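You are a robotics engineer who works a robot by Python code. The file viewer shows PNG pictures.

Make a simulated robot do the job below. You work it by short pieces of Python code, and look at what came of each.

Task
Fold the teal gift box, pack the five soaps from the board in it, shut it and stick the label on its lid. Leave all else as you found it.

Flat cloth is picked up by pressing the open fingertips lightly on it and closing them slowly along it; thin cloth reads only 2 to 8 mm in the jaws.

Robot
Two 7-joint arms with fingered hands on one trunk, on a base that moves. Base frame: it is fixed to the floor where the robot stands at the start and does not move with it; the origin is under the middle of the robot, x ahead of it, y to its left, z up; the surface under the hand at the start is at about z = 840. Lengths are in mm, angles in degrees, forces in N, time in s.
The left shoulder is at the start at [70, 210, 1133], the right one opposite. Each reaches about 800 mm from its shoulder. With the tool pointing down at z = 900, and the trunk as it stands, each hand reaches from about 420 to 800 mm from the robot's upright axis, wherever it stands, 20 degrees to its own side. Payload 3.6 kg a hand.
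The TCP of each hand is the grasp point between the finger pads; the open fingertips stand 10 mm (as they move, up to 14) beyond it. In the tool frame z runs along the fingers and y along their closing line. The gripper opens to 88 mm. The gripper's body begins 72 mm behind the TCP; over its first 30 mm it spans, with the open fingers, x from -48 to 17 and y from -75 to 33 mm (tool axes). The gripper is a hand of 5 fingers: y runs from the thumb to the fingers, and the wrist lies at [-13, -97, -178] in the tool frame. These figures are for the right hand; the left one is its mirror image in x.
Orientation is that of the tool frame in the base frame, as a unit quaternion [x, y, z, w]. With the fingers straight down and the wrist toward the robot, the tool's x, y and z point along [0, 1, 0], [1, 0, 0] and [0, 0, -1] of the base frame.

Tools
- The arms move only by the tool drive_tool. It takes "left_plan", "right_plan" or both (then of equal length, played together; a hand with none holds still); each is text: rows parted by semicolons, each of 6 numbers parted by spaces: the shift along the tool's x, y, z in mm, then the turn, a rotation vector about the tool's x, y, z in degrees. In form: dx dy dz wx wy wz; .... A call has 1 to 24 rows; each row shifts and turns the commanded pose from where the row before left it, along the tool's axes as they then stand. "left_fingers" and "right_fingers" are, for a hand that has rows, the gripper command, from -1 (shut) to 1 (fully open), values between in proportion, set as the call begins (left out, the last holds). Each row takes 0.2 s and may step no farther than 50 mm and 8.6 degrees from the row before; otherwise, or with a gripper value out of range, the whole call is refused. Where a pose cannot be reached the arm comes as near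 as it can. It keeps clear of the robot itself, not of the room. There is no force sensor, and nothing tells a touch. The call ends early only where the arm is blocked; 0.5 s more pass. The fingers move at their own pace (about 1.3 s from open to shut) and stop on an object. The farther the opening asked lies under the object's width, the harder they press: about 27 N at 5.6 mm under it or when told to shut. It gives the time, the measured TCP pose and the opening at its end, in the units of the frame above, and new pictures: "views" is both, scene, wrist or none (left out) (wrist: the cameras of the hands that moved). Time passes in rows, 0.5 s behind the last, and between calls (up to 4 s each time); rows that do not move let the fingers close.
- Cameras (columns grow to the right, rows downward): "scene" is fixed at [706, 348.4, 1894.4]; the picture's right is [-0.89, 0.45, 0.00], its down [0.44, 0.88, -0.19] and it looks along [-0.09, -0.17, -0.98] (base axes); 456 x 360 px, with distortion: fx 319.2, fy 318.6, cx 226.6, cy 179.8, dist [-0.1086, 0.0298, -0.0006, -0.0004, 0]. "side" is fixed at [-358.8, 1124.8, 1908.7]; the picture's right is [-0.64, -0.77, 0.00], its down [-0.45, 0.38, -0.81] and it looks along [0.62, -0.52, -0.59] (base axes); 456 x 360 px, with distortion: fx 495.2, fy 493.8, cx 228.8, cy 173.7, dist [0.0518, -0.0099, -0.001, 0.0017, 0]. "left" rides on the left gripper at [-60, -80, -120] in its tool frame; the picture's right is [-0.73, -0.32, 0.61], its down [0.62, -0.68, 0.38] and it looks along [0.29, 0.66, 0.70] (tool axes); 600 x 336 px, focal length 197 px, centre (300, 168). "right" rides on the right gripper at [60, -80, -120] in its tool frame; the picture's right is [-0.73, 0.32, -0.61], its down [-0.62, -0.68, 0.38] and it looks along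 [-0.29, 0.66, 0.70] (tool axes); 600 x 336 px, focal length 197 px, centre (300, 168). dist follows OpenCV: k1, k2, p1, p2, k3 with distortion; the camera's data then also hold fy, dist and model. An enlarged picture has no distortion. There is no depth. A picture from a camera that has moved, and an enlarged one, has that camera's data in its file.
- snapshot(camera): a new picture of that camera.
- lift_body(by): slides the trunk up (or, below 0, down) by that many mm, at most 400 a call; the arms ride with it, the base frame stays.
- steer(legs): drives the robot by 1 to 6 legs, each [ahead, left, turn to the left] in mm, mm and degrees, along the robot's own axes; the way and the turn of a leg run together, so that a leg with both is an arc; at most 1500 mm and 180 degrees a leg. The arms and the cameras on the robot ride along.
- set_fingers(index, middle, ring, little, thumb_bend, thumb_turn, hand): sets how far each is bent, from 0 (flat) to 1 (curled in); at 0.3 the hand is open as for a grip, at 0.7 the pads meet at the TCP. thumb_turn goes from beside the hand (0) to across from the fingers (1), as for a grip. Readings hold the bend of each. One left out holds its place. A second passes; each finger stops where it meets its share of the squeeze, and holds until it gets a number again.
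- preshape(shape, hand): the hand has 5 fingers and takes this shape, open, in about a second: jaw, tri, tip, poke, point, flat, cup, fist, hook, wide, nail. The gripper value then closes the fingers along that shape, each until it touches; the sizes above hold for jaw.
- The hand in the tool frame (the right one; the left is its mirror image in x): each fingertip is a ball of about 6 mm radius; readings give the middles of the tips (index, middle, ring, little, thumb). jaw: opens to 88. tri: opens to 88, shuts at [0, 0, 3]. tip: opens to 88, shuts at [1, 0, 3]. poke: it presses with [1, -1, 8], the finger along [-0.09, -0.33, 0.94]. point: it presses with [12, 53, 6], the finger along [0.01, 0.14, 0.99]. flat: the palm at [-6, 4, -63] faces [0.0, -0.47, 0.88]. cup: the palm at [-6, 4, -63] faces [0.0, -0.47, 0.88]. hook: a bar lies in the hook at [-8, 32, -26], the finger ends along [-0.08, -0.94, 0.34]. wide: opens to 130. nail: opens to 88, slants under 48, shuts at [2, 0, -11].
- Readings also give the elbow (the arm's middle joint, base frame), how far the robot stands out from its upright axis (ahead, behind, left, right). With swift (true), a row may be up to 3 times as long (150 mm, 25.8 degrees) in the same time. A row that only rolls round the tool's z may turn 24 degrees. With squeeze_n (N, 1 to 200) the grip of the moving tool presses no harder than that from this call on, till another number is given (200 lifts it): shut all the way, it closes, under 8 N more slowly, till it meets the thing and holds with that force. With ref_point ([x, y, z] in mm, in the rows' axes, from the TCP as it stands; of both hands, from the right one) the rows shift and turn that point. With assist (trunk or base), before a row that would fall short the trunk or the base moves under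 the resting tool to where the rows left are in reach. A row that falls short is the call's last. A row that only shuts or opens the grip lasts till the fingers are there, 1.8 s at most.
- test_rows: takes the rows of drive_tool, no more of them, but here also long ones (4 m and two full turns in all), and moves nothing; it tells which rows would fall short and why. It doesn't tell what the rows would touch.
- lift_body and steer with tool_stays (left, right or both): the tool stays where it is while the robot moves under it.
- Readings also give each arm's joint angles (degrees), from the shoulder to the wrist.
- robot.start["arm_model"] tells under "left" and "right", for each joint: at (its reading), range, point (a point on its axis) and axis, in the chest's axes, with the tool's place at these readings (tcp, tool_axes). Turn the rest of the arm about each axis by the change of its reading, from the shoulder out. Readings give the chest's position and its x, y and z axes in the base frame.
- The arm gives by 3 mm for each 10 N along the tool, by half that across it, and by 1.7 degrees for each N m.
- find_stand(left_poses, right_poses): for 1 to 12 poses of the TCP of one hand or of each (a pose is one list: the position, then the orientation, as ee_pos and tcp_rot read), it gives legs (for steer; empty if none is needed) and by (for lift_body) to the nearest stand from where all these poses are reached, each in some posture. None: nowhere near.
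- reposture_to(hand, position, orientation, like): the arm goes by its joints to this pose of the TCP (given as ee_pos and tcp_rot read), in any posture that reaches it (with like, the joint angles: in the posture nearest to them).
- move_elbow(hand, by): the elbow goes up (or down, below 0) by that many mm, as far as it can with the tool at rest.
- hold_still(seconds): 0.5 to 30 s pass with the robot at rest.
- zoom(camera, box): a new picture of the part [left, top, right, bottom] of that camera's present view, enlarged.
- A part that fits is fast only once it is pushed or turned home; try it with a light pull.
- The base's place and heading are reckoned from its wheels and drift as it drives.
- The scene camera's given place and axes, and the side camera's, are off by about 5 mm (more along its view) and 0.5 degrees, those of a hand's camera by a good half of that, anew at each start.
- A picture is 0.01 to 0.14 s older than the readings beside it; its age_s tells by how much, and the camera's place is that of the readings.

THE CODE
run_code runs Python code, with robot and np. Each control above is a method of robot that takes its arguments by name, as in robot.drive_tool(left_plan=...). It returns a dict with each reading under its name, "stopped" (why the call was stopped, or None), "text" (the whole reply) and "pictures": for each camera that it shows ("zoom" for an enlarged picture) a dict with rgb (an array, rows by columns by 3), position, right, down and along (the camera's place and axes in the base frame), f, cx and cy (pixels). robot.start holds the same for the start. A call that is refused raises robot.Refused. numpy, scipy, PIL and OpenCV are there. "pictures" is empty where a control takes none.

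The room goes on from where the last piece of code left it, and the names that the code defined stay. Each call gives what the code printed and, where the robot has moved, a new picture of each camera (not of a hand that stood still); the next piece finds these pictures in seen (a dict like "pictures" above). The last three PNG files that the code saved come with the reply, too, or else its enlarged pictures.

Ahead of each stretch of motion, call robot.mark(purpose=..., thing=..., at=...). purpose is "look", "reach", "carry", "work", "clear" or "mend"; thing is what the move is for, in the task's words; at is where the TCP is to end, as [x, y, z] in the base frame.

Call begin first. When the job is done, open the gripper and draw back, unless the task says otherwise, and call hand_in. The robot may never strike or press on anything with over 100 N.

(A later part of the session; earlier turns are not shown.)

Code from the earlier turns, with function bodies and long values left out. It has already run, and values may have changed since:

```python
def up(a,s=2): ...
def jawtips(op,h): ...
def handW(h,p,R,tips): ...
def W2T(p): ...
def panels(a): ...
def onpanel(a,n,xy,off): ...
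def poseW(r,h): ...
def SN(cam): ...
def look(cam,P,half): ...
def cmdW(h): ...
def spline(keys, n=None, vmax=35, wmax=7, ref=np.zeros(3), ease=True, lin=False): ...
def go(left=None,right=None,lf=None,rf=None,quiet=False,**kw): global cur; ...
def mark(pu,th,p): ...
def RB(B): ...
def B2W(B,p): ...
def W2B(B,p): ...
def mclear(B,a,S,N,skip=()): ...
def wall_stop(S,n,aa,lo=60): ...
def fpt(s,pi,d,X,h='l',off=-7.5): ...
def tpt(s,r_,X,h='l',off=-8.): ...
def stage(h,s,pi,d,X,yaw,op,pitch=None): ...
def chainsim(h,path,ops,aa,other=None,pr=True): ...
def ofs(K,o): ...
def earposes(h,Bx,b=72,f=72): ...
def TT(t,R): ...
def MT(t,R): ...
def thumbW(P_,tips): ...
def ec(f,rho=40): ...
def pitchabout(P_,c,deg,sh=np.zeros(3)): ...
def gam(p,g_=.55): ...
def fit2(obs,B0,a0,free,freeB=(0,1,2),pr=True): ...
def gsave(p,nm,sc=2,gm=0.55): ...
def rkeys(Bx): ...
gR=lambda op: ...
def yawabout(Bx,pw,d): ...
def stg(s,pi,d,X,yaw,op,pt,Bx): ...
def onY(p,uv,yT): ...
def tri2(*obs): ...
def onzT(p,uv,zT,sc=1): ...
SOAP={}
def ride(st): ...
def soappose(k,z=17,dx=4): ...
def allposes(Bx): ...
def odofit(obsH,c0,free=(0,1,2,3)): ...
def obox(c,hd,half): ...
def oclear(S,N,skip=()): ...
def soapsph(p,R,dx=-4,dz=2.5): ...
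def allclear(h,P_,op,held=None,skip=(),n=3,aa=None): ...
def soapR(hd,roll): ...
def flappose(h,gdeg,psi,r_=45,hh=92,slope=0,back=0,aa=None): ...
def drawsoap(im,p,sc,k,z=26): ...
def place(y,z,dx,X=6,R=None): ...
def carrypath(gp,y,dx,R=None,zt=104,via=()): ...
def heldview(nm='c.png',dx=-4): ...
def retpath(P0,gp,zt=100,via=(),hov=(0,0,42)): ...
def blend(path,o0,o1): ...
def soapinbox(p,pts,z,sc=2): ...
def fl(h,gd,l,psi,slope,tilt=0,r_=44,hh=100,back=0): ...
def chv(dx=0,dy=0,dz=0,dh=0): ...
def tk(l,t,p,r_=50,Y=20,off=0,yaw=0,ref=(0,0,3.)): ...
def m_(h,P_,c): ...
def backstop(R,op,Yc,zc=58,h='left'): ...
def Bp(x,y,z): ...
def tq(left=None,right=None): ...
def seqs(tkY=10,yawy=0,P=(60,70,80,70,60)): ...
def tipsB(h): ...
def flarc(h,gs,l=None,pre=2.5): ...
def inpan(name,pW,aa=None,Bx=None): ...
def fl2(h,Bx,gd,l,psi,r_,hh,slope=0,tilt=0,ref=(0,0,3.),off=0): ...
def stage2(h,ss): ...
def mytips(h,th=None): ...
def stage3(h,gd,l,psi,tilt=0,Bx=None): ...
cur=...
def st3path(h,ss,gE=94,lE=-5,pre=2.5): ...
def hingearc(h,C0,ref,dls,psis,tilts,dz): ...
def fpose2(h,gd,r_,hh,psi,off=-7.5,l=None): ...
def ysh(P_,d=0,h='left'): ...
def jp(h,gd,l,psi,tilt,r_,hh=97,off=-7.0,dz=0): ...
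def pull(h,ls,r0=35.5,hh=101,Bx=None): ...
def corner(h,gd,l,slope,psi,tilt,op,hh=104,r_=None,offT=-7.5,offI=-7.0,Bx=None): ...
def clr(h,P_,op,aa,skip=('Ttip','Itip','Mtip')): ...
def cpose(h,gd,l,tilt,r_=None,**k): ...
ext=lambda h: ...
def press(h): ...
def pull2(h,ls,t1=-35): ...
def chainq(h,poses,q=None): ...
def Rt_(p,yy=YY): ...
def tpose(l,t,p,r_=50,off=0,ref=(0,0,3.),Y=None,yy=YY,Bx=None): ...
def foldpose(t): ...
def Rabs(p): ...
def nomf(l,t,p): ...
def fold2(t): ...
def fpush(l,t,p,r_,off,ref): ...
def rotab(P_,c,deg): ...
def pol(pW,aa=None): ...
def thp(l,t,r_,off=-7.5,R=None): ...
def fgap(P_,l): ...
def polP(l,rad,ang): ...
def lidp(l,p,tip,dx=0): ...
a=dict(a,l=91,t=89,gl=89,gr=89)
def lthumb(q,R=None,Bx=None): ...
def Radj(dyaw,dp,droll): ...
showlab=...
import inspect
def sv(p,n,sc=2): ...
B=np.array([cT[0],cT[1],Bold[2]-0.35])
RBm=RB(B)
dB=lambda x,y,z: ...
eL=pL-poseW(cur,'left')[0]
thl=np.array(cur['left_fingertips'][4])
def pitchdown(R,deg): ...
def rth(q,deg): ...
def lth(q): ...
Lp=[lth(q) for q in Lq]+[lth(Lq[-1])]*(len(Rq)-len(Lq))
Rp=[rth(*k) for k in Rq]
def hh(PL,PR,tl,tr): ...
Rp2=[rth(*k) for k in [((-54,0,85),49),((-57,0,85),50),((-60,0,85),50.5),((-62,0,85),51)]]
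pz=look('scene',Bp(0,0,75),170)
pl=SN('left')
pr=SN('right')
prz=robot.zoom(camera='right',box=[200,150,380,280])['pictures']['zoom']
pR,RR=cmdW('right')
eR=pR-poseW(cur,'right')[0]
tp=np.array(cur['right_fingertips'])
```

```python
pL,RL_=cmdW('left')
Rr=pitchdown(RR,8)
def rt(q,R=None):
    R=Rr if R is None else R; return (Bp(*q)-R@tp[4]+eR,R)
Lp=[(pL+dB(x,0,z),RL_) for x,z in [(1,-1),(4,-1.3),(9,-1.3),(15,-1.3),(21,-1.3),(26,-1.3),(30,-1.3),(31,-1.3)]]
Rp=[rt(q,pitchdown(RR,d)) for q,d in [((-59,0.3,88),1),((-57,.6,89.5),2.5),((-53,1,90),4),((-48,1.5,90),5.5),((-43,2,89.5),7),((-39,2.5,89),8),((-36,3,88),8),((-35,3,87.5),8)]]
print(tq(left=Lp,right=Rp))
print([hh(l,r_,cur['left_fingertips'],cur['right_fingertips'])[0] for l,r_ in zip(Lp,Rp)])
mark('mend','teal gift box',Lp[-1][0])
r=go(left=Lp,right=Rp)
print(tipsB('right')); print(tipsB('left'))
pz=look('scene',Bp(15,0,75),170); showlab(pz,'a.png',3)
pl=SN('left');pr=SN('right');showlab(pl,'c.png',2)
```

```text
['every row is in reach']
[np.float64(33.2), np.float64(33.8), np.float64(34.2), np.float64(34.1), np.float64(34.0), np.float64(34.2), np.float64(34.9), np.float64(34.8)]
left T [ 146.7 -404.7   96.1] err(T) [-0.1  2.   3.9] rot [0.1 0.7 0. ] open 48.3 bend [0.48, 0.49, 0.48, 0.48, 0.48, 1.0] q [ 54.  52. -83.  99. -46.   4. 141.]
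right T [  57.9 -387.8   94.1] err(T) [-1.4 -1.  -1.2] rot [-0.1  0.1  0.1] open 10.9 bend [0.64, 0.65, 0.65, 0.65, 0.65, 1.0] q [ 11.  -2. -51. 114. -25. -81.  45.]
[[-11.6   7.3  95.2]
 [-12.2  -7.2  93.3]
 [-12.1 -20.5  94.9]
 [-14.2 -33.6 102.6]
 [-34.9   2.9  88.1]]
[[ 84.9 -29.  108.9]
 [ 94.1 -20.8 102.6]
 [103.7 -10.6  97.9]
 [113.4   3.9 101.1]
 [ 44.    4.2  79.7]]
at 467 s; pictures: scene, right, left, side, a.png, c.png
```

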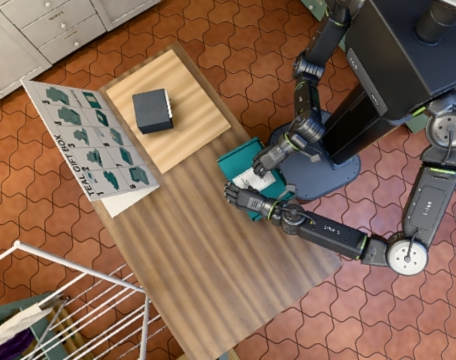

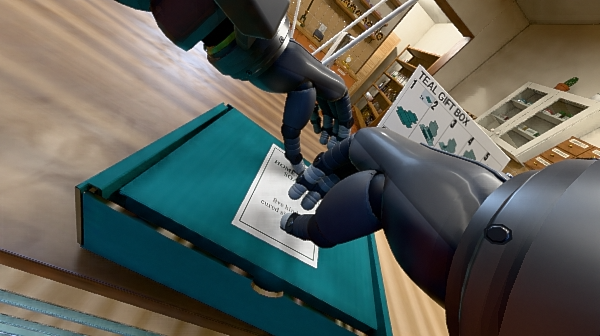

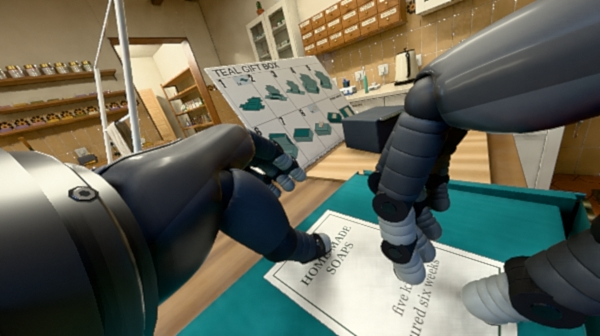

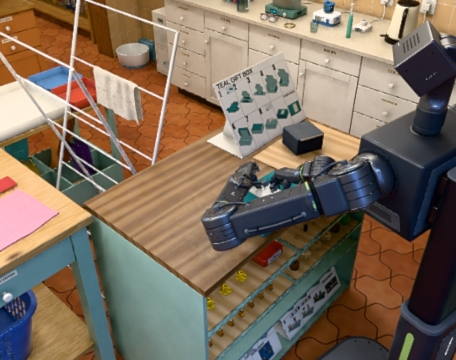

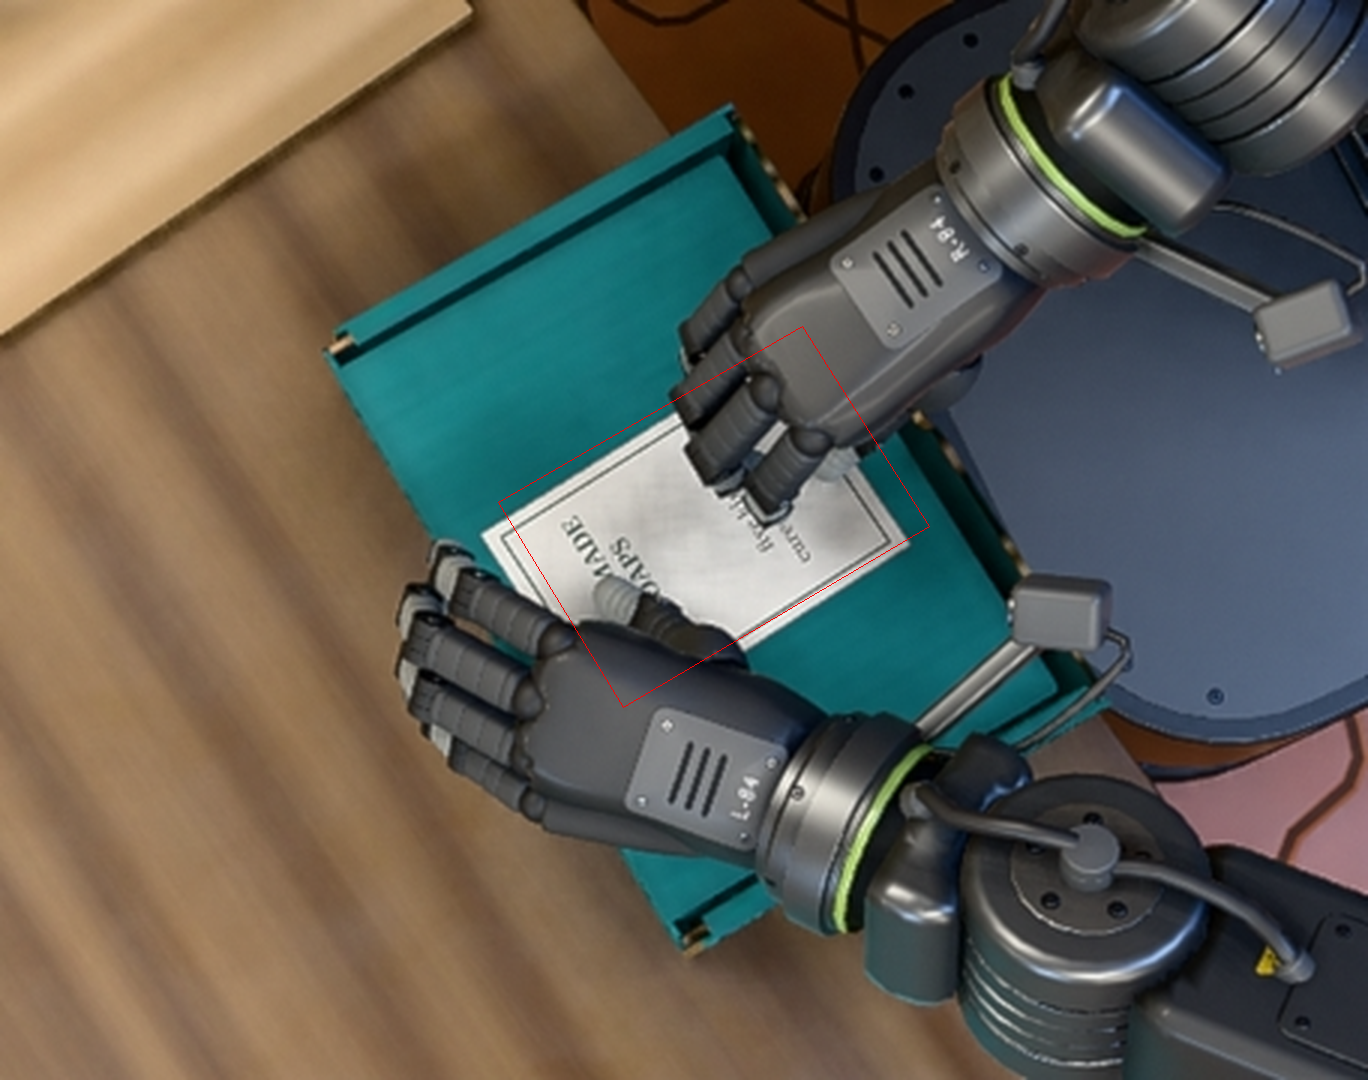

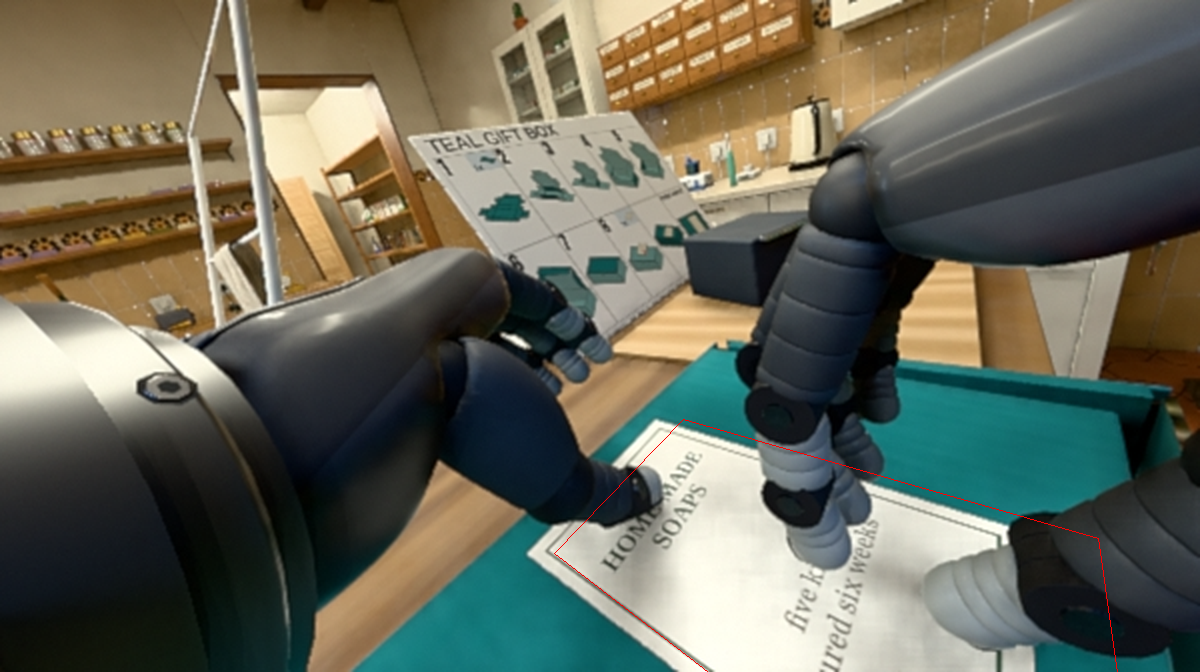

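```python
z1=look('scene',Bp(0,-105,75),95); up(z1['rgb'],3).save('a.png')
z2=robot.zoom(camera='right',box=[60,90,300,300])['pictures']['zoom'];gsave(z2,'b.png',2,0.6)
z3=robot.zoom(camera='right',box=[220,200,420,336])['pictures']['zoom'];gsave(z3,'c.png',2,0.6)
print(z2['rgb'].shape,z3['rgb'].shape)
```

```text
(336, 600, 3) (336, 600, 3)
at 467 s; pictures: a.png, b.png, c.png
```

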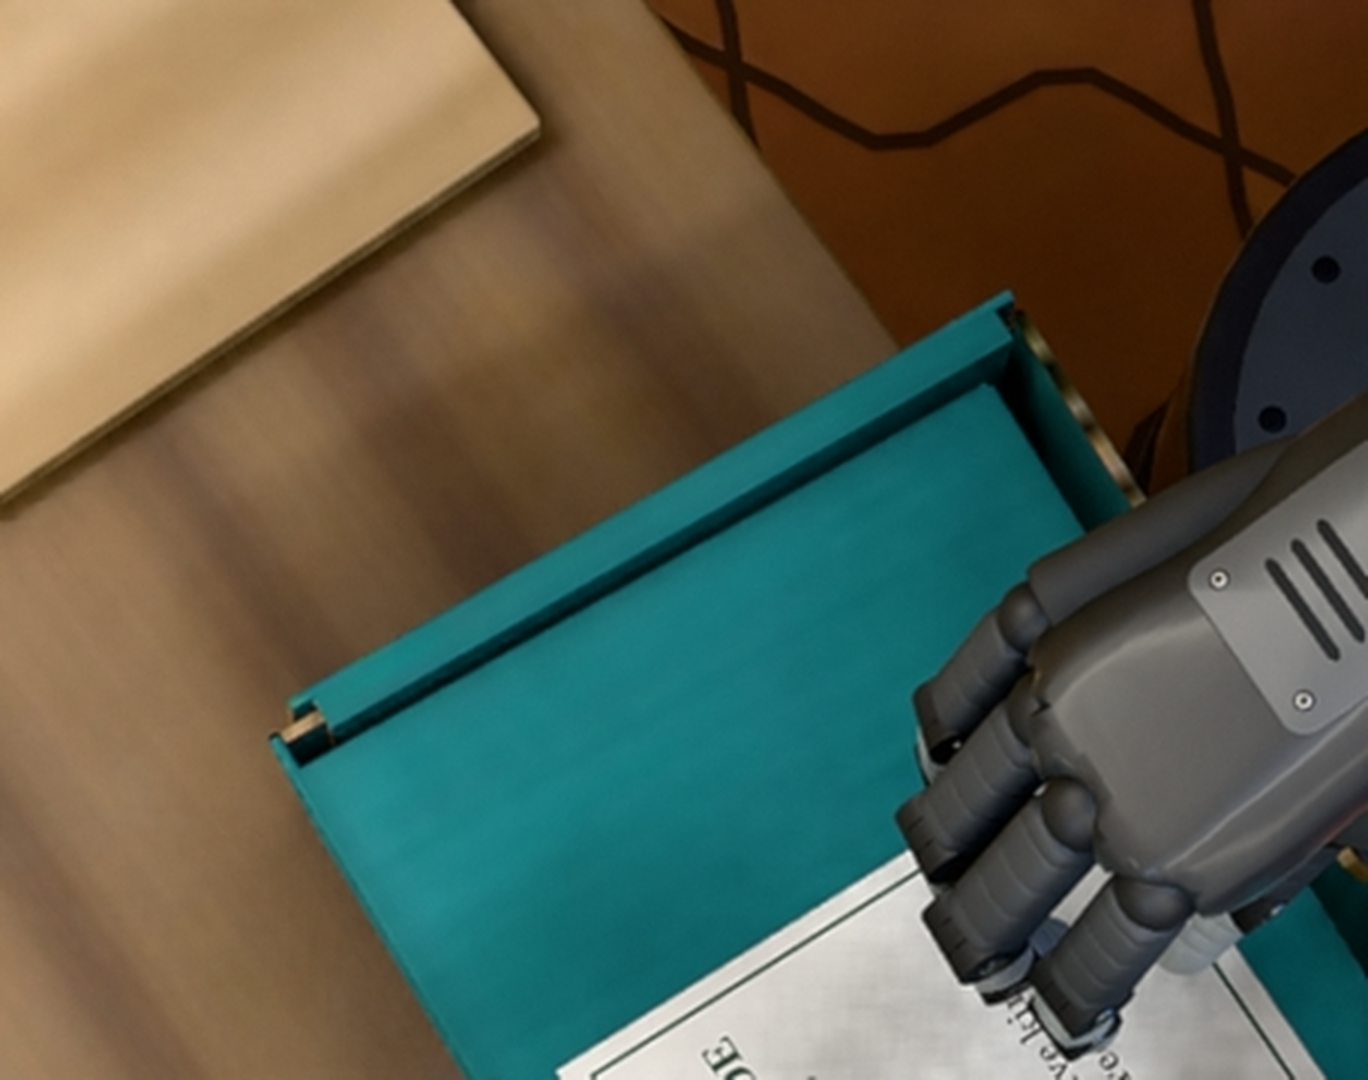

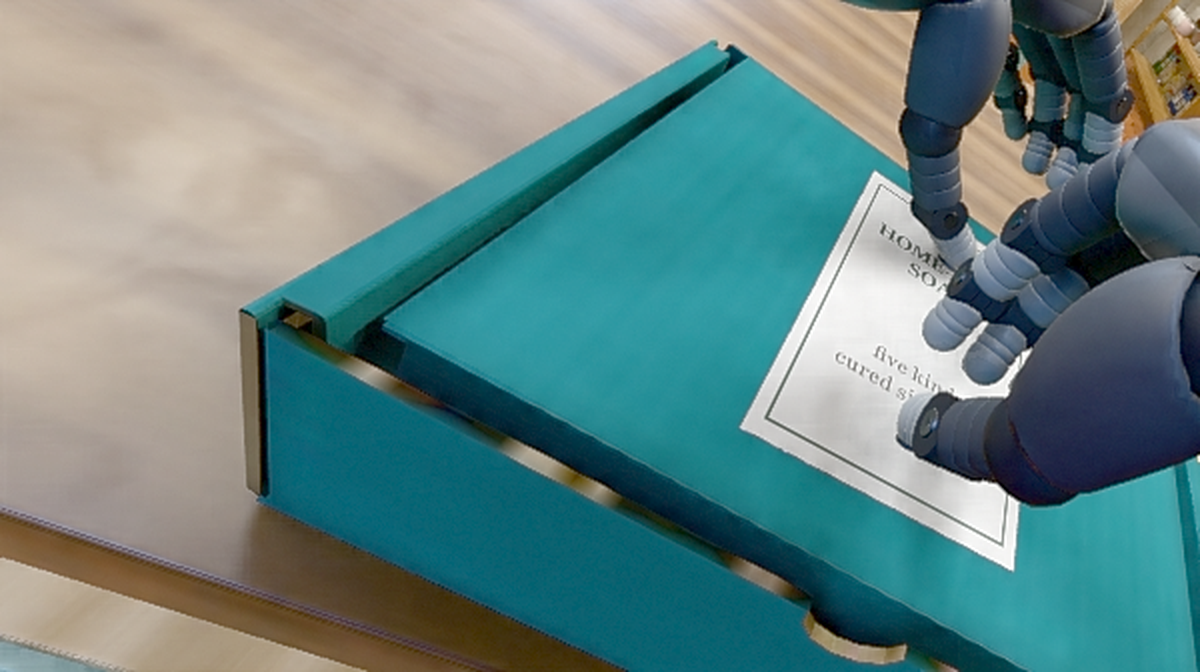

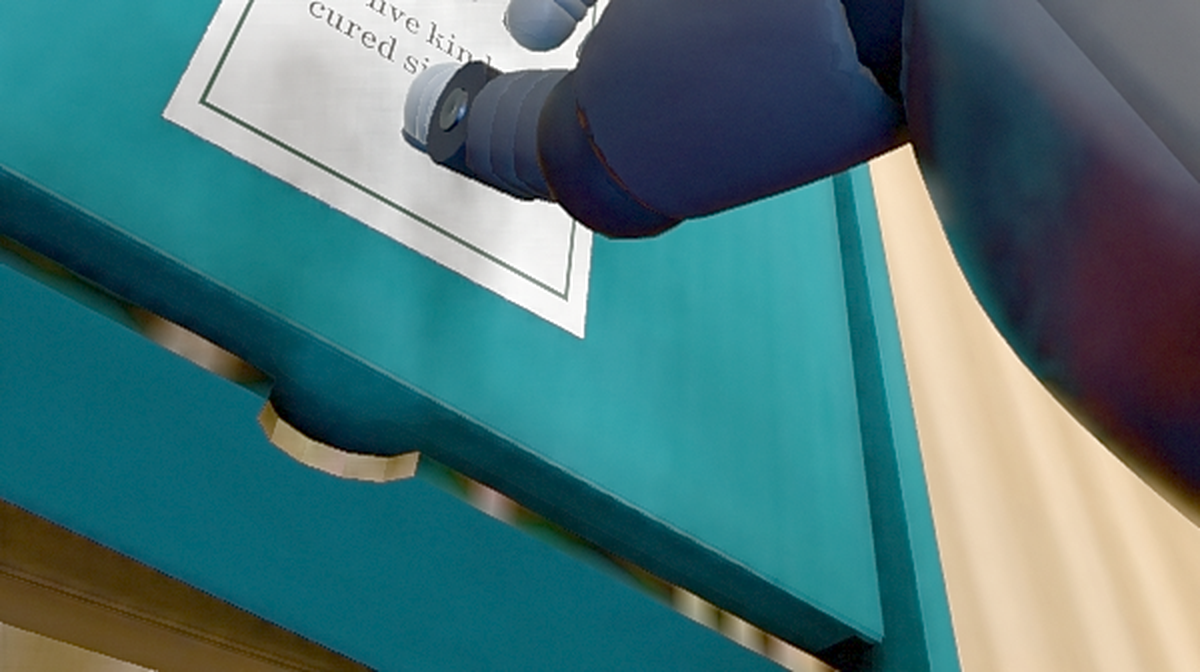

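```python
def tb(*o):
    X,e=tri2(*o);return np.round(W2B(B,X),1),e
print('label near-left',tb((pz,3,(910,544)),(z2,2,(741,427))))
print('label far-left',tb((pl,2,(528,552)),(z2,2,(875,172))))
print('label far-right',tb((pl,2,(658,419)),(pz,3,(481,535))))
print('lid front-left',tb((pz,3,(1058,695)),(z2,2,(384,320))))
print('lid front-right',tb((z1,3,(988,385)),(z3,2,(881,640))))
print('lid front-right b',tb((z1,3,(988,385)),(pl,2,(1115,412))))
print('wall front-left top',tb((pz,3,(1109,704)),(z2,2,(243,310))))
print('back wall right top',soapinbox(z1,[(271,738),(290,698),(1010,290)],75,3).round(1))
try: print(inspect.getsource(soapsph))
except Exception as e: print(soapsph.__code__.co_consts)
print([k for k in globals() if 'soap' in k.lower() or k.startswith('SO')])
```

```text
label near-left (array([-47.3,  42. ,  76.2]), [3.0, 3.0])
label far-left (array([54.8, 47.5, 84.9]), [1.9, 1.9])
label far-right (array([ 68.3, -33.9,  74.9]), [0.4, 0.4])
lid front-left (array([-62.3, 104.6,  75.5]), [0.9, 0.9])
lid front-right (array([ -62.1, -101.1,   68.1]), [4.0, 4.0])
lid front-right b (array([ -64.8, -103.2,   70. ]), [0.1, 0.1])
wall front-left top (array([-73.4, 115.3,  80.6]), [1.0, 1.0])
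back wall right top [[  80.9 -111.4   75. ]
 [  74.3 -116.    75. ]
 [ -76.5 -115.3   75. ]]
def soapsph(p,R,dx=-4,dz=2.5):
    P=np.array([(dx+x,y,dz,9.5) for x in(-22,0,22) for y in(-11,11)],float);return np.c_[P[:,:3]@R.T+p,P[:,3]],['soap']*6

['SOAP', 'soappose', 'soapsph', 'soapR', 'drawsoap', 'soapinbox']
at 467 s; pictures: none, as the robot has not moved
```

```python
print(SOAP,a)
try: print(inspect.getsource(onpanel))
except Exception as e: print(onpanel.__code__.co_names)
for n in ['PAN','PANELS','panels','POLY','poly','OUT']:
    if n in globals(): print(n,globals()[n])
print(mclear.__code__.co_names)
print(W2B(B,cmdW('left')[0]+RL_@thl), eL, thl, cur['left_fingertips'])
```

```text
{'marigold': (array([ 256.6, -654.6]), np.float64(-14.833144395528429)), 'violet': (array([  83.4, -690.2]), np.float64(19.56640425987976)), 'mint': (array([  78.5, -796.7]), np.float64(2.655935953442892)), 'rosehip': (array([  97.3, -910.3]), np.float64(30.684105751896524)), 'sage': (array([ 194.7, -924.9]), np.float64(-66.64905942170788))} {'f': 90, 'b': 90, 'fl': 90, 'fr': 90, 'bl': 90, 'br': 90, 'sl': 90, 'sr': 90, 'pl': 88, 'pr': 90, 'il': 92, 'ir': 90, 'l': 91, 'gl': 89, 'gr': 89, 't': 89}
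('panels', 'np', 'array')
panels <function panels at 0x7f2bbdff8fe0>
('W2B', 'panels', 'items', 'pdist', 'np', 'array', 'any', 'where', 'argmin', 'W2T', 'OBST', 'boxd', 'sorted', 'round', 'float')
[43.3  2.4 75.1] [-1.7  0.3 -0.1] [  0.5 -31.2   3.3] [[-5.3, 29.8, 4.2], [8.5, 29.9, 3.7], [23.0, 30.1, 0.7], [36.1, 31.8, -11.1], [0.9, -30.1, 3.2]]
at 467 s; pictures: none, as the robot has not moved
```

```python
P_=panels(a)
for k in ('l','t','gl','gr','f','b','bl','fl'):
    v=P_[k]
    print(k,[np.round(np.array(x),1).tolist() for x in v] if isinstance(v,(tuple,list)) else np.round(v,1).tolist())
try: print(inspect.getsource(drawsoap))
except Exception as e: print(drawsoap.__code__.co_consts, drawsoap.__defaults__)
```

```text
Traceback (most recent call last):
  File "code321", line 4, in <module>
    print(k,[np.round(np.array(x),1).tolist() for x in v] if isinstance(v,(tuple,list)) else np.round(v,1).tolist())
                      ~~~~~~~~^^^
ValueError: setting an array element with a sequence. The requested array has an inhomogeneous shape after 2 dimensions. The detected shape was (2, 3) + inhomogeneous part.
at 467 s; pictures: none, as the robot has not moved
```

```python
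pR,RR=cmdW('right');eR=pR-poseW(cur,'right')[0]
pL,RL_=cmdW('left')
t60=np.array(jawtips(62,'right'));print(np.round(t60,1))
def rt2(q,dp):
    R=pitchdown(RR,dp); return (Bp(*q)-R@t60[4]+eR,R)
print('start for open thumb',np.round(W2B(B,pR-eR+RR@t60[4]),1))
KR=[((-63,2,85),-2),((-72,1,87),-6),((-82,0,84),-10),((-89,-1,74),-13),((-90,-1,62),-14),((-87,-1,54),-14),((-81,-1,52),-14),((-74,-1,52),-14),((-67,-1,52),-14),((-60,-1,52),-14),((-55,-1,52),-14),((-53,-1,52),-14)]
Rp=[rt2(*k) for k in KR]
thl=np.array([0.5,-31.0,3.3])
KL=[(43.5,2.5,80),(44,2,86),(46,0,90),(50,-3,92),(55,-7,93),(60,-11,93),(65,-14,93),(70,-17,92),(75,-19,91),(79,-21,90),(81,-22,89),(82,-22,88)]
Lp=[lth(q) for q in KL]
print(tq(left=Lp,right=Rp))
for k in range(len(Rp)):
    Bk=B.copy(); sh=max(0,KR[k][0][0]+82); c=W2T(Bp(sh,0,0));Bk[:2]=c[:2]
    o=[]
    for tt in (tp,t60):
        S,N=handW('right',Rp[k][0]-eR,Rp[k][1],tt)
        o.append([(round(c[0],1),c[1]) for c in sorted(mclear(Bk,a,S,list(N))+oclear(S,list(N),()))[:2]])
    print(k,hh(Lp[k],Rp[k],cur['left_fingertips'],t60),o[0] if k<4 else '',o[1])
```

```text
[[  5.   36.3   2.3]
 [ -9.   37.    3. ]
 [-23.   37.    0. ]
 [-36.   36.2 -14.2]
 [  0.  -37.3   1.6]]
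start for open thumb [-59.4   3.5  82.6]
['every row is in reach']
0 (np.float64(22.0), 'Tmid', 'Itip') [(11.6, 'l:Ttip'), (15.8, 't:Ttip')] [(8.0, 'f:Ttip'), (9.3, 'l:Ttip')]
1 (np.float64(32.8), 'Tmid', 'Itip') [(15.3, 'l:Ttip'), (18.7, 't:Ttip')] [(10.0, 'f:Ttip'), (11.0, 'l:Ttip')]
2 (np.float64(46.0), 'Tmid', 'Itip') [(13.9, 'l:Ttip'), (17.2, 't:Ttip')] [(8.4, 'f:Ttip'), (8.6, 'l:Ttip')]
3 (np.float64(57.2), 'Tmid', 'Mmid') [(5.2, 'l:Ttip'), (6.1, 't:Ttip')] [(8.9, 'f:Ttip'), (9.8, 'l:Ttip')]
4 (np.float64(61.4), 'Tmid', 'Mmid')  [(7.5, 'f:Ttip'), (10.5, 't:Ttip')]
5 (np.float64(62.8), 'Tmid', 'Mmid')  [(4.5, 'f:Ttip'), (7.5, 't:Ttip')]
6 (np.float64(61.6), 'Tmid', 'Mmid')  [(-0.5, 'f:Ttip'), (2.5, 't:Ttip')]
7 (np.float64(59.2), 'Tmid', 'Mmid')  [(-0.5, 'f:Ttip'), (2.5, 't:Ttip')]
8 (np.float64(57.0), 'Tmid', 'Mmid')  [(-0.5, 'f:Ttip'), (2.5, 't:Ttip')]
9 (np.float64(53.9), 'Tmid', 'Mmid')  [(-0.5, 'f:Ttip'), (2.5, 't:Ttip')]
10 (np.float64(50.9), 'Tmid', 'Mmid')  [(-0.5, 'f:Ttip'), (2.5, 't:Ttip')]
11 (np.float64(49.8), 'Tmid', 'Mmid')  [(-0.5, 'f:Ttip'), (2.5, 't:Ttip')]
at 467 s; pictures: scene, side
```

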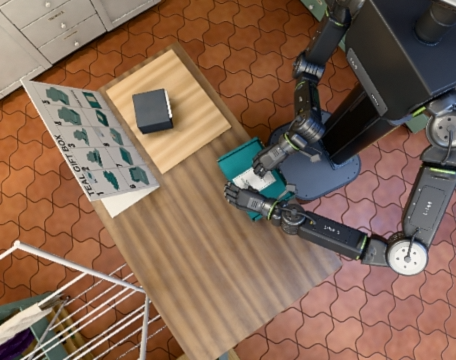

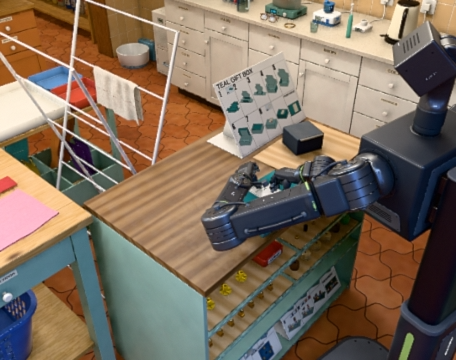

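```python
KR=[((-63,2,87),-2),((-72,1,90),-6),((-83,0,87),-10),((-91,-1,77),-13),((-91,-1,64),-14),((-87,-1,55),-14),((-81,-1,52),-14),((-74,-1,52),-14),((-67,-1,52),-14),((-60,-1,52),-14),((-55,-1,52),-14),((-53,-1,52),-14)]
Rp=[rt2(*k) for k in KR]
print(tq(left=Lp,right=Rp))
mark('mend','teal gift box',Rp[-1][0])
r=go(left=Lp,right=Rp,rf=gR(62))
print(tipsB('right')); print(tipsB('left'))
pz=look('scene',Bp(28,0,75),170); up(pz['rgb'],3).save('a.png')
pl=SN('left');pr=SN('right');up(pl['rgb'],2).save('c.png');gsave(pr,'b.png',2,0.7)
```

```text
['every row is in reach']
left T [ 182.7 -431.1  104.8] err(T) [ 0.6  1.8 -0.1] rot [-0.   0.2 -0.1] open 49.2 bend [0.48, 0.49, 0.48, 0.48, 0.48, 1.0] q [ 58.  45. -83.  91. -51.   7. 147.]
right T [  60.2 -392.    72.9] err(T) [-1.4 -0.5 -0. ] rot [-0.1  0.1  0.1] open 61.6 bend [0.42, 0.42, 0.42, 0.42, 0.43, 0.99] q [  7.   5. -56. 112. -40. -65.  57.]
[[ 13.    3.   87.5]
 [ 12.5 -11.4  87.6]
 [ 11.5 -26.5  88.3]
 [  8.9 -40.4  97.3]
 [-52.9  -0.7  53.1]]
[[122.3 -53.  117.8]
 [131.6 -44.8 111.6]
 [141.3 -34.7 106.9]
 [150.9 -20.2 110.2]
 [ 80.6 -19.7  88.7]]
at 470 s; pictures: scene, right, left, side, a.png, c.png, b.png
```

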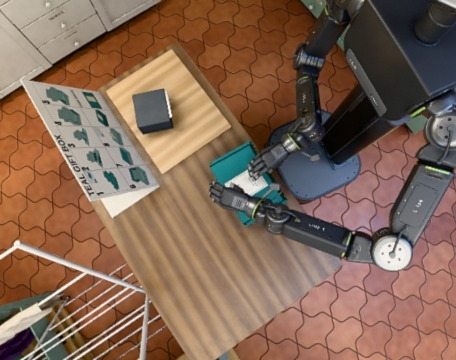

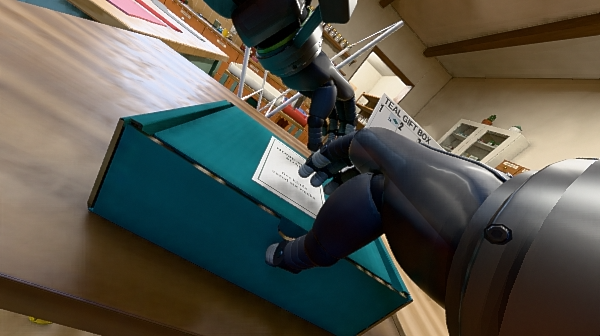

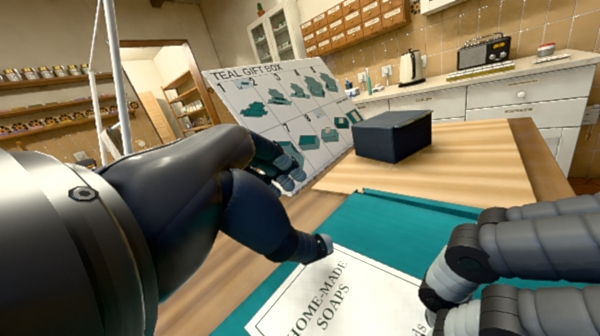

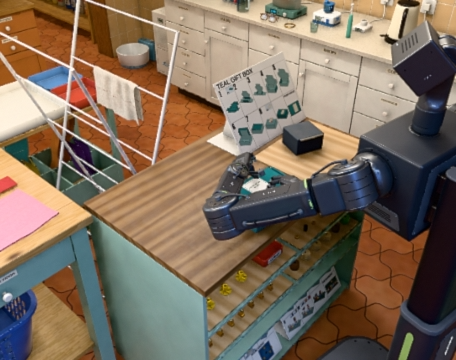

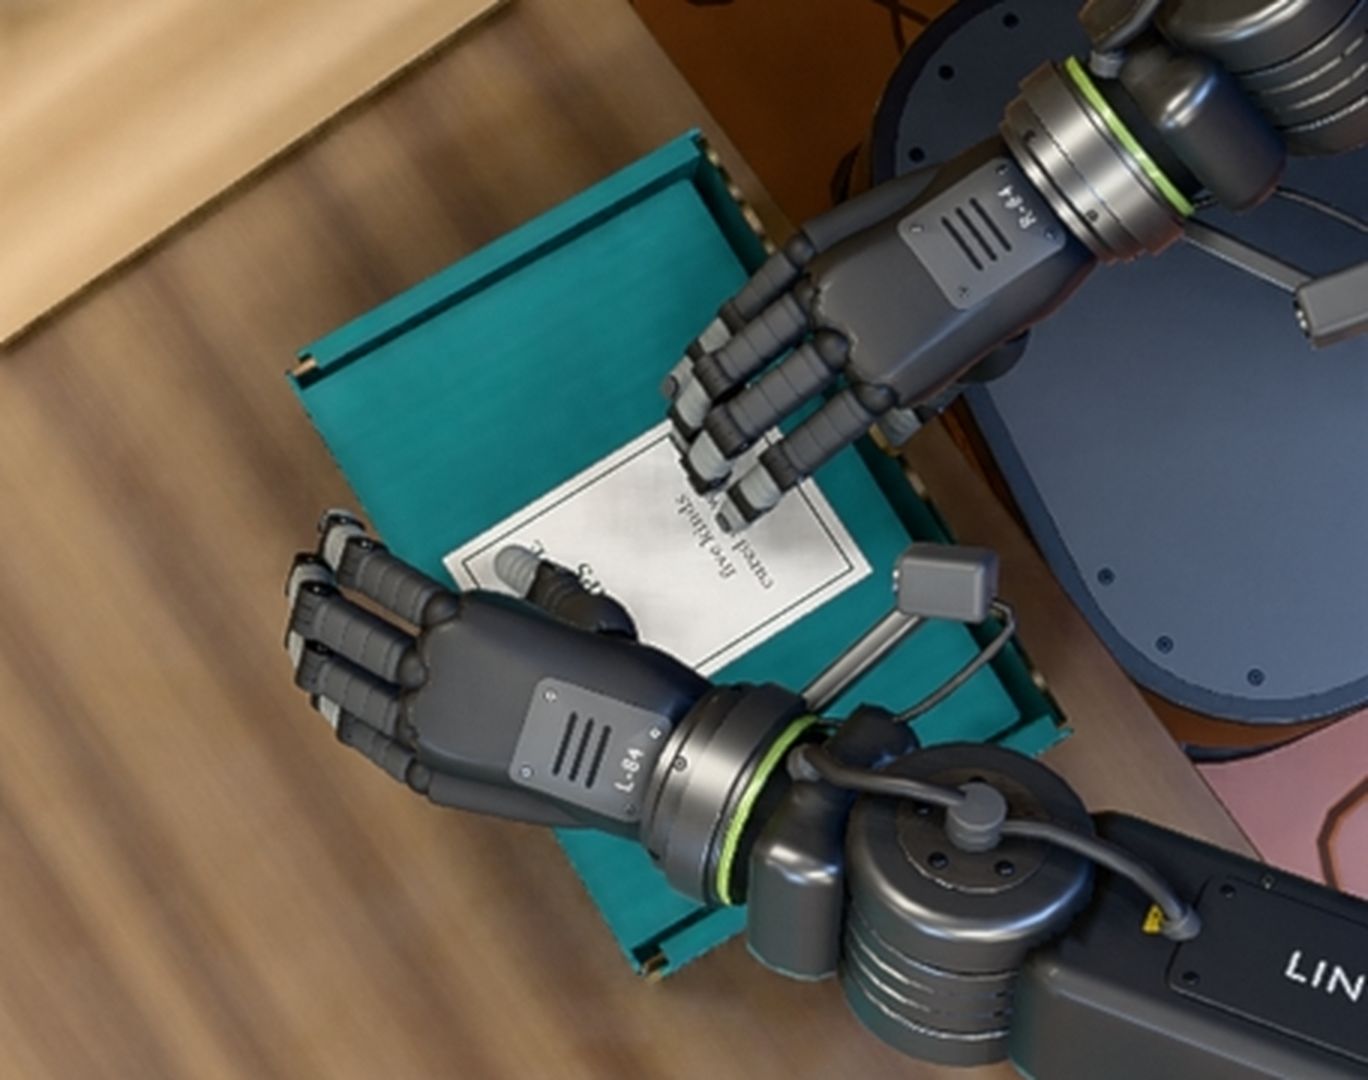

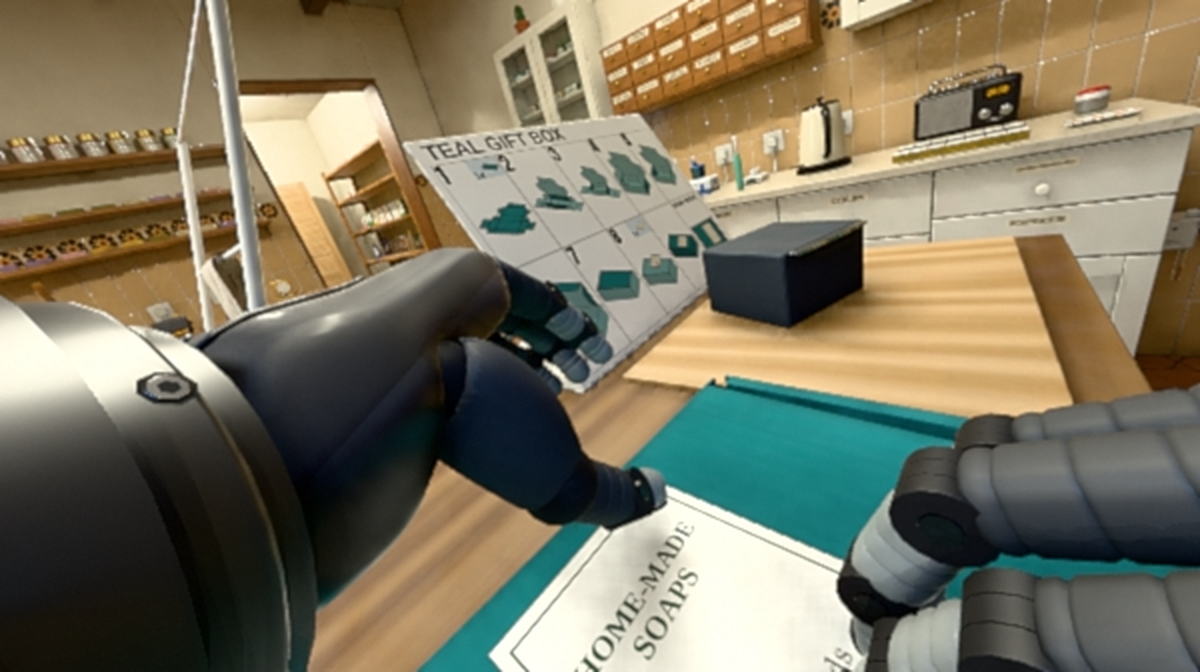

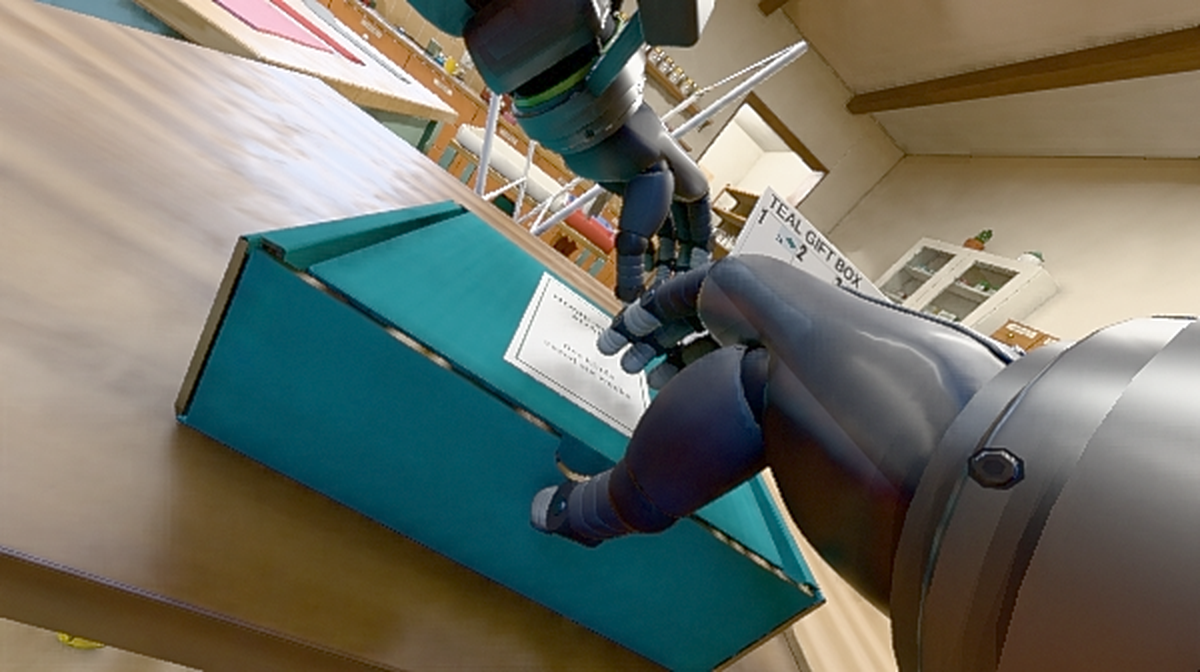

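```python
cs=soapinbox(pz,[(297,355),(696,127),(1074,733),(672,975)],75,3);print(np.round(cs,1))
c=cs.mean(0); ang=np.degrees(np.arctan2(-((cs[2]+cs[3])-(cs[0]+cs[1]))[0],((cs[2]+cs[3])-(cs[0]+cs[1]))[1]));print(c,ang)
Bprev=B.copy()
cT=W2T(B2W(Bprev,(c[0],c[1],0)));B=np.array([cT[0],cT[1],Bprev[2]+ang]);RBm=RB(B);print(B)
print('label',soapinbox(pz,[(442,558)],75,3).round(1),soapinbox(pz,[(872,570)],71.5,3).round(1),soapinbox(pl,[(489,657)],75,2).round(1))
print(tipsB('left')[4],tipsB('right'))
pL,RL_=cmdW('left');eL=pL-poseW(cur,'left')[0];print(eL)
zc=lambda X: 79.7+(X-44)*0.034-5.0
def lane(pts): return [lth((x,y,zc(x))) for x,y in pts]
Z1=[lth((54,-21,84)),lth((55,-22,78.5))]+lane([(55,-22),(55,-12),(55,1),(55,14),(54,25),(47,28),(38,28),(30,26),(27,15),(27,2),(27,-11),(26,-21),(19,-23)])
print(tq(left=Z1))
PRn=poseW(cur,'right')
print([hh(l,PRn,cur['left_fingertips'],cur['right_fingertips'])[0] for l in Z1])
```

```text
[[ 103.6 -115.5   75. ]
 [ -47.1 -115.4   75. ]
 [ -45.4  115.2   75. ]
 [ 102.8  115.    75. ]]
[28.5 -0.2 75. ] -0.11287212425216869
[ 109.9 -393.7   -3.9]
label [[ 68.8 -34.2  75. ]] [[-47.7  38.4  71.5]] [[64.3 41.3 75. ]]
[ 52.2 -19.4  88.7] [[-15.5   3.2  87.5]
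 [-15.9 -11.2  87.6]
 [-16.9 -26.4  88.3]
 [-19.5 -40.3  97.3]
 [-81.3  -0.7  53.1]]
[-0.4 -1.9  0.1]
['every row is in reach']
[np.float64(51.4), np.float64(47.9), np.float64(46.0), np.float64(53.9), np.float64(55.7), np.float64(57.7), np.float64(59.6), np.float64(54.0), np.float64(45.8), np.float64(38.0), np.float64(31.1), np.float64(28.0), np.float64(27.5), np.float64(24.3), np.float64(17.1)]
at 470 s; pictures: scene, side
```

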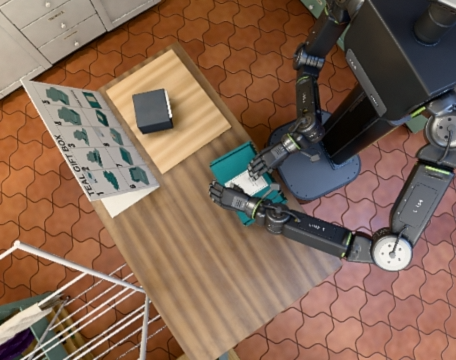

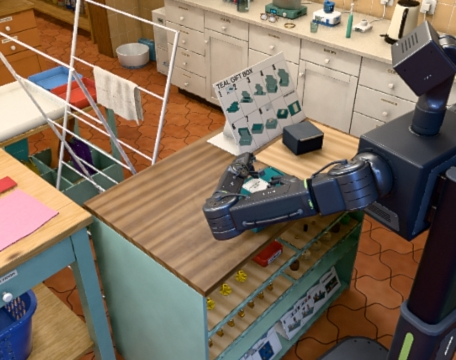

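```python
mark('work','label',Z1[-1][0])
r=go(left=Z1)
print(tipsB('left')[4],tipsB('right')[4])
pz=look('scene',Bp(0,0,75),170); up(pz['rgb'],3).save('a.png')
pl=SN('left');pr=SN('right');up(pl['rgb'],2).save('c.png');gsave(pr,'b.png',2,0.7)
```

```text
left T [ 151.8 -430.9   93.7] err(T) [3.3 3.3 2.8] rot [ 0.5  0.2 -0. ] open 49.7 bend [0.48, 0.49, 0.48, 0.48, 0.45, 1.0] q [ 59.  48. -90.  97. -48.   0. 144.]
[ 23.9 -20.3  79.2] [-83.1  -0.8  52. ]
at 474 s; pictures: scene, left, side, a.png, c.png, b.png
```

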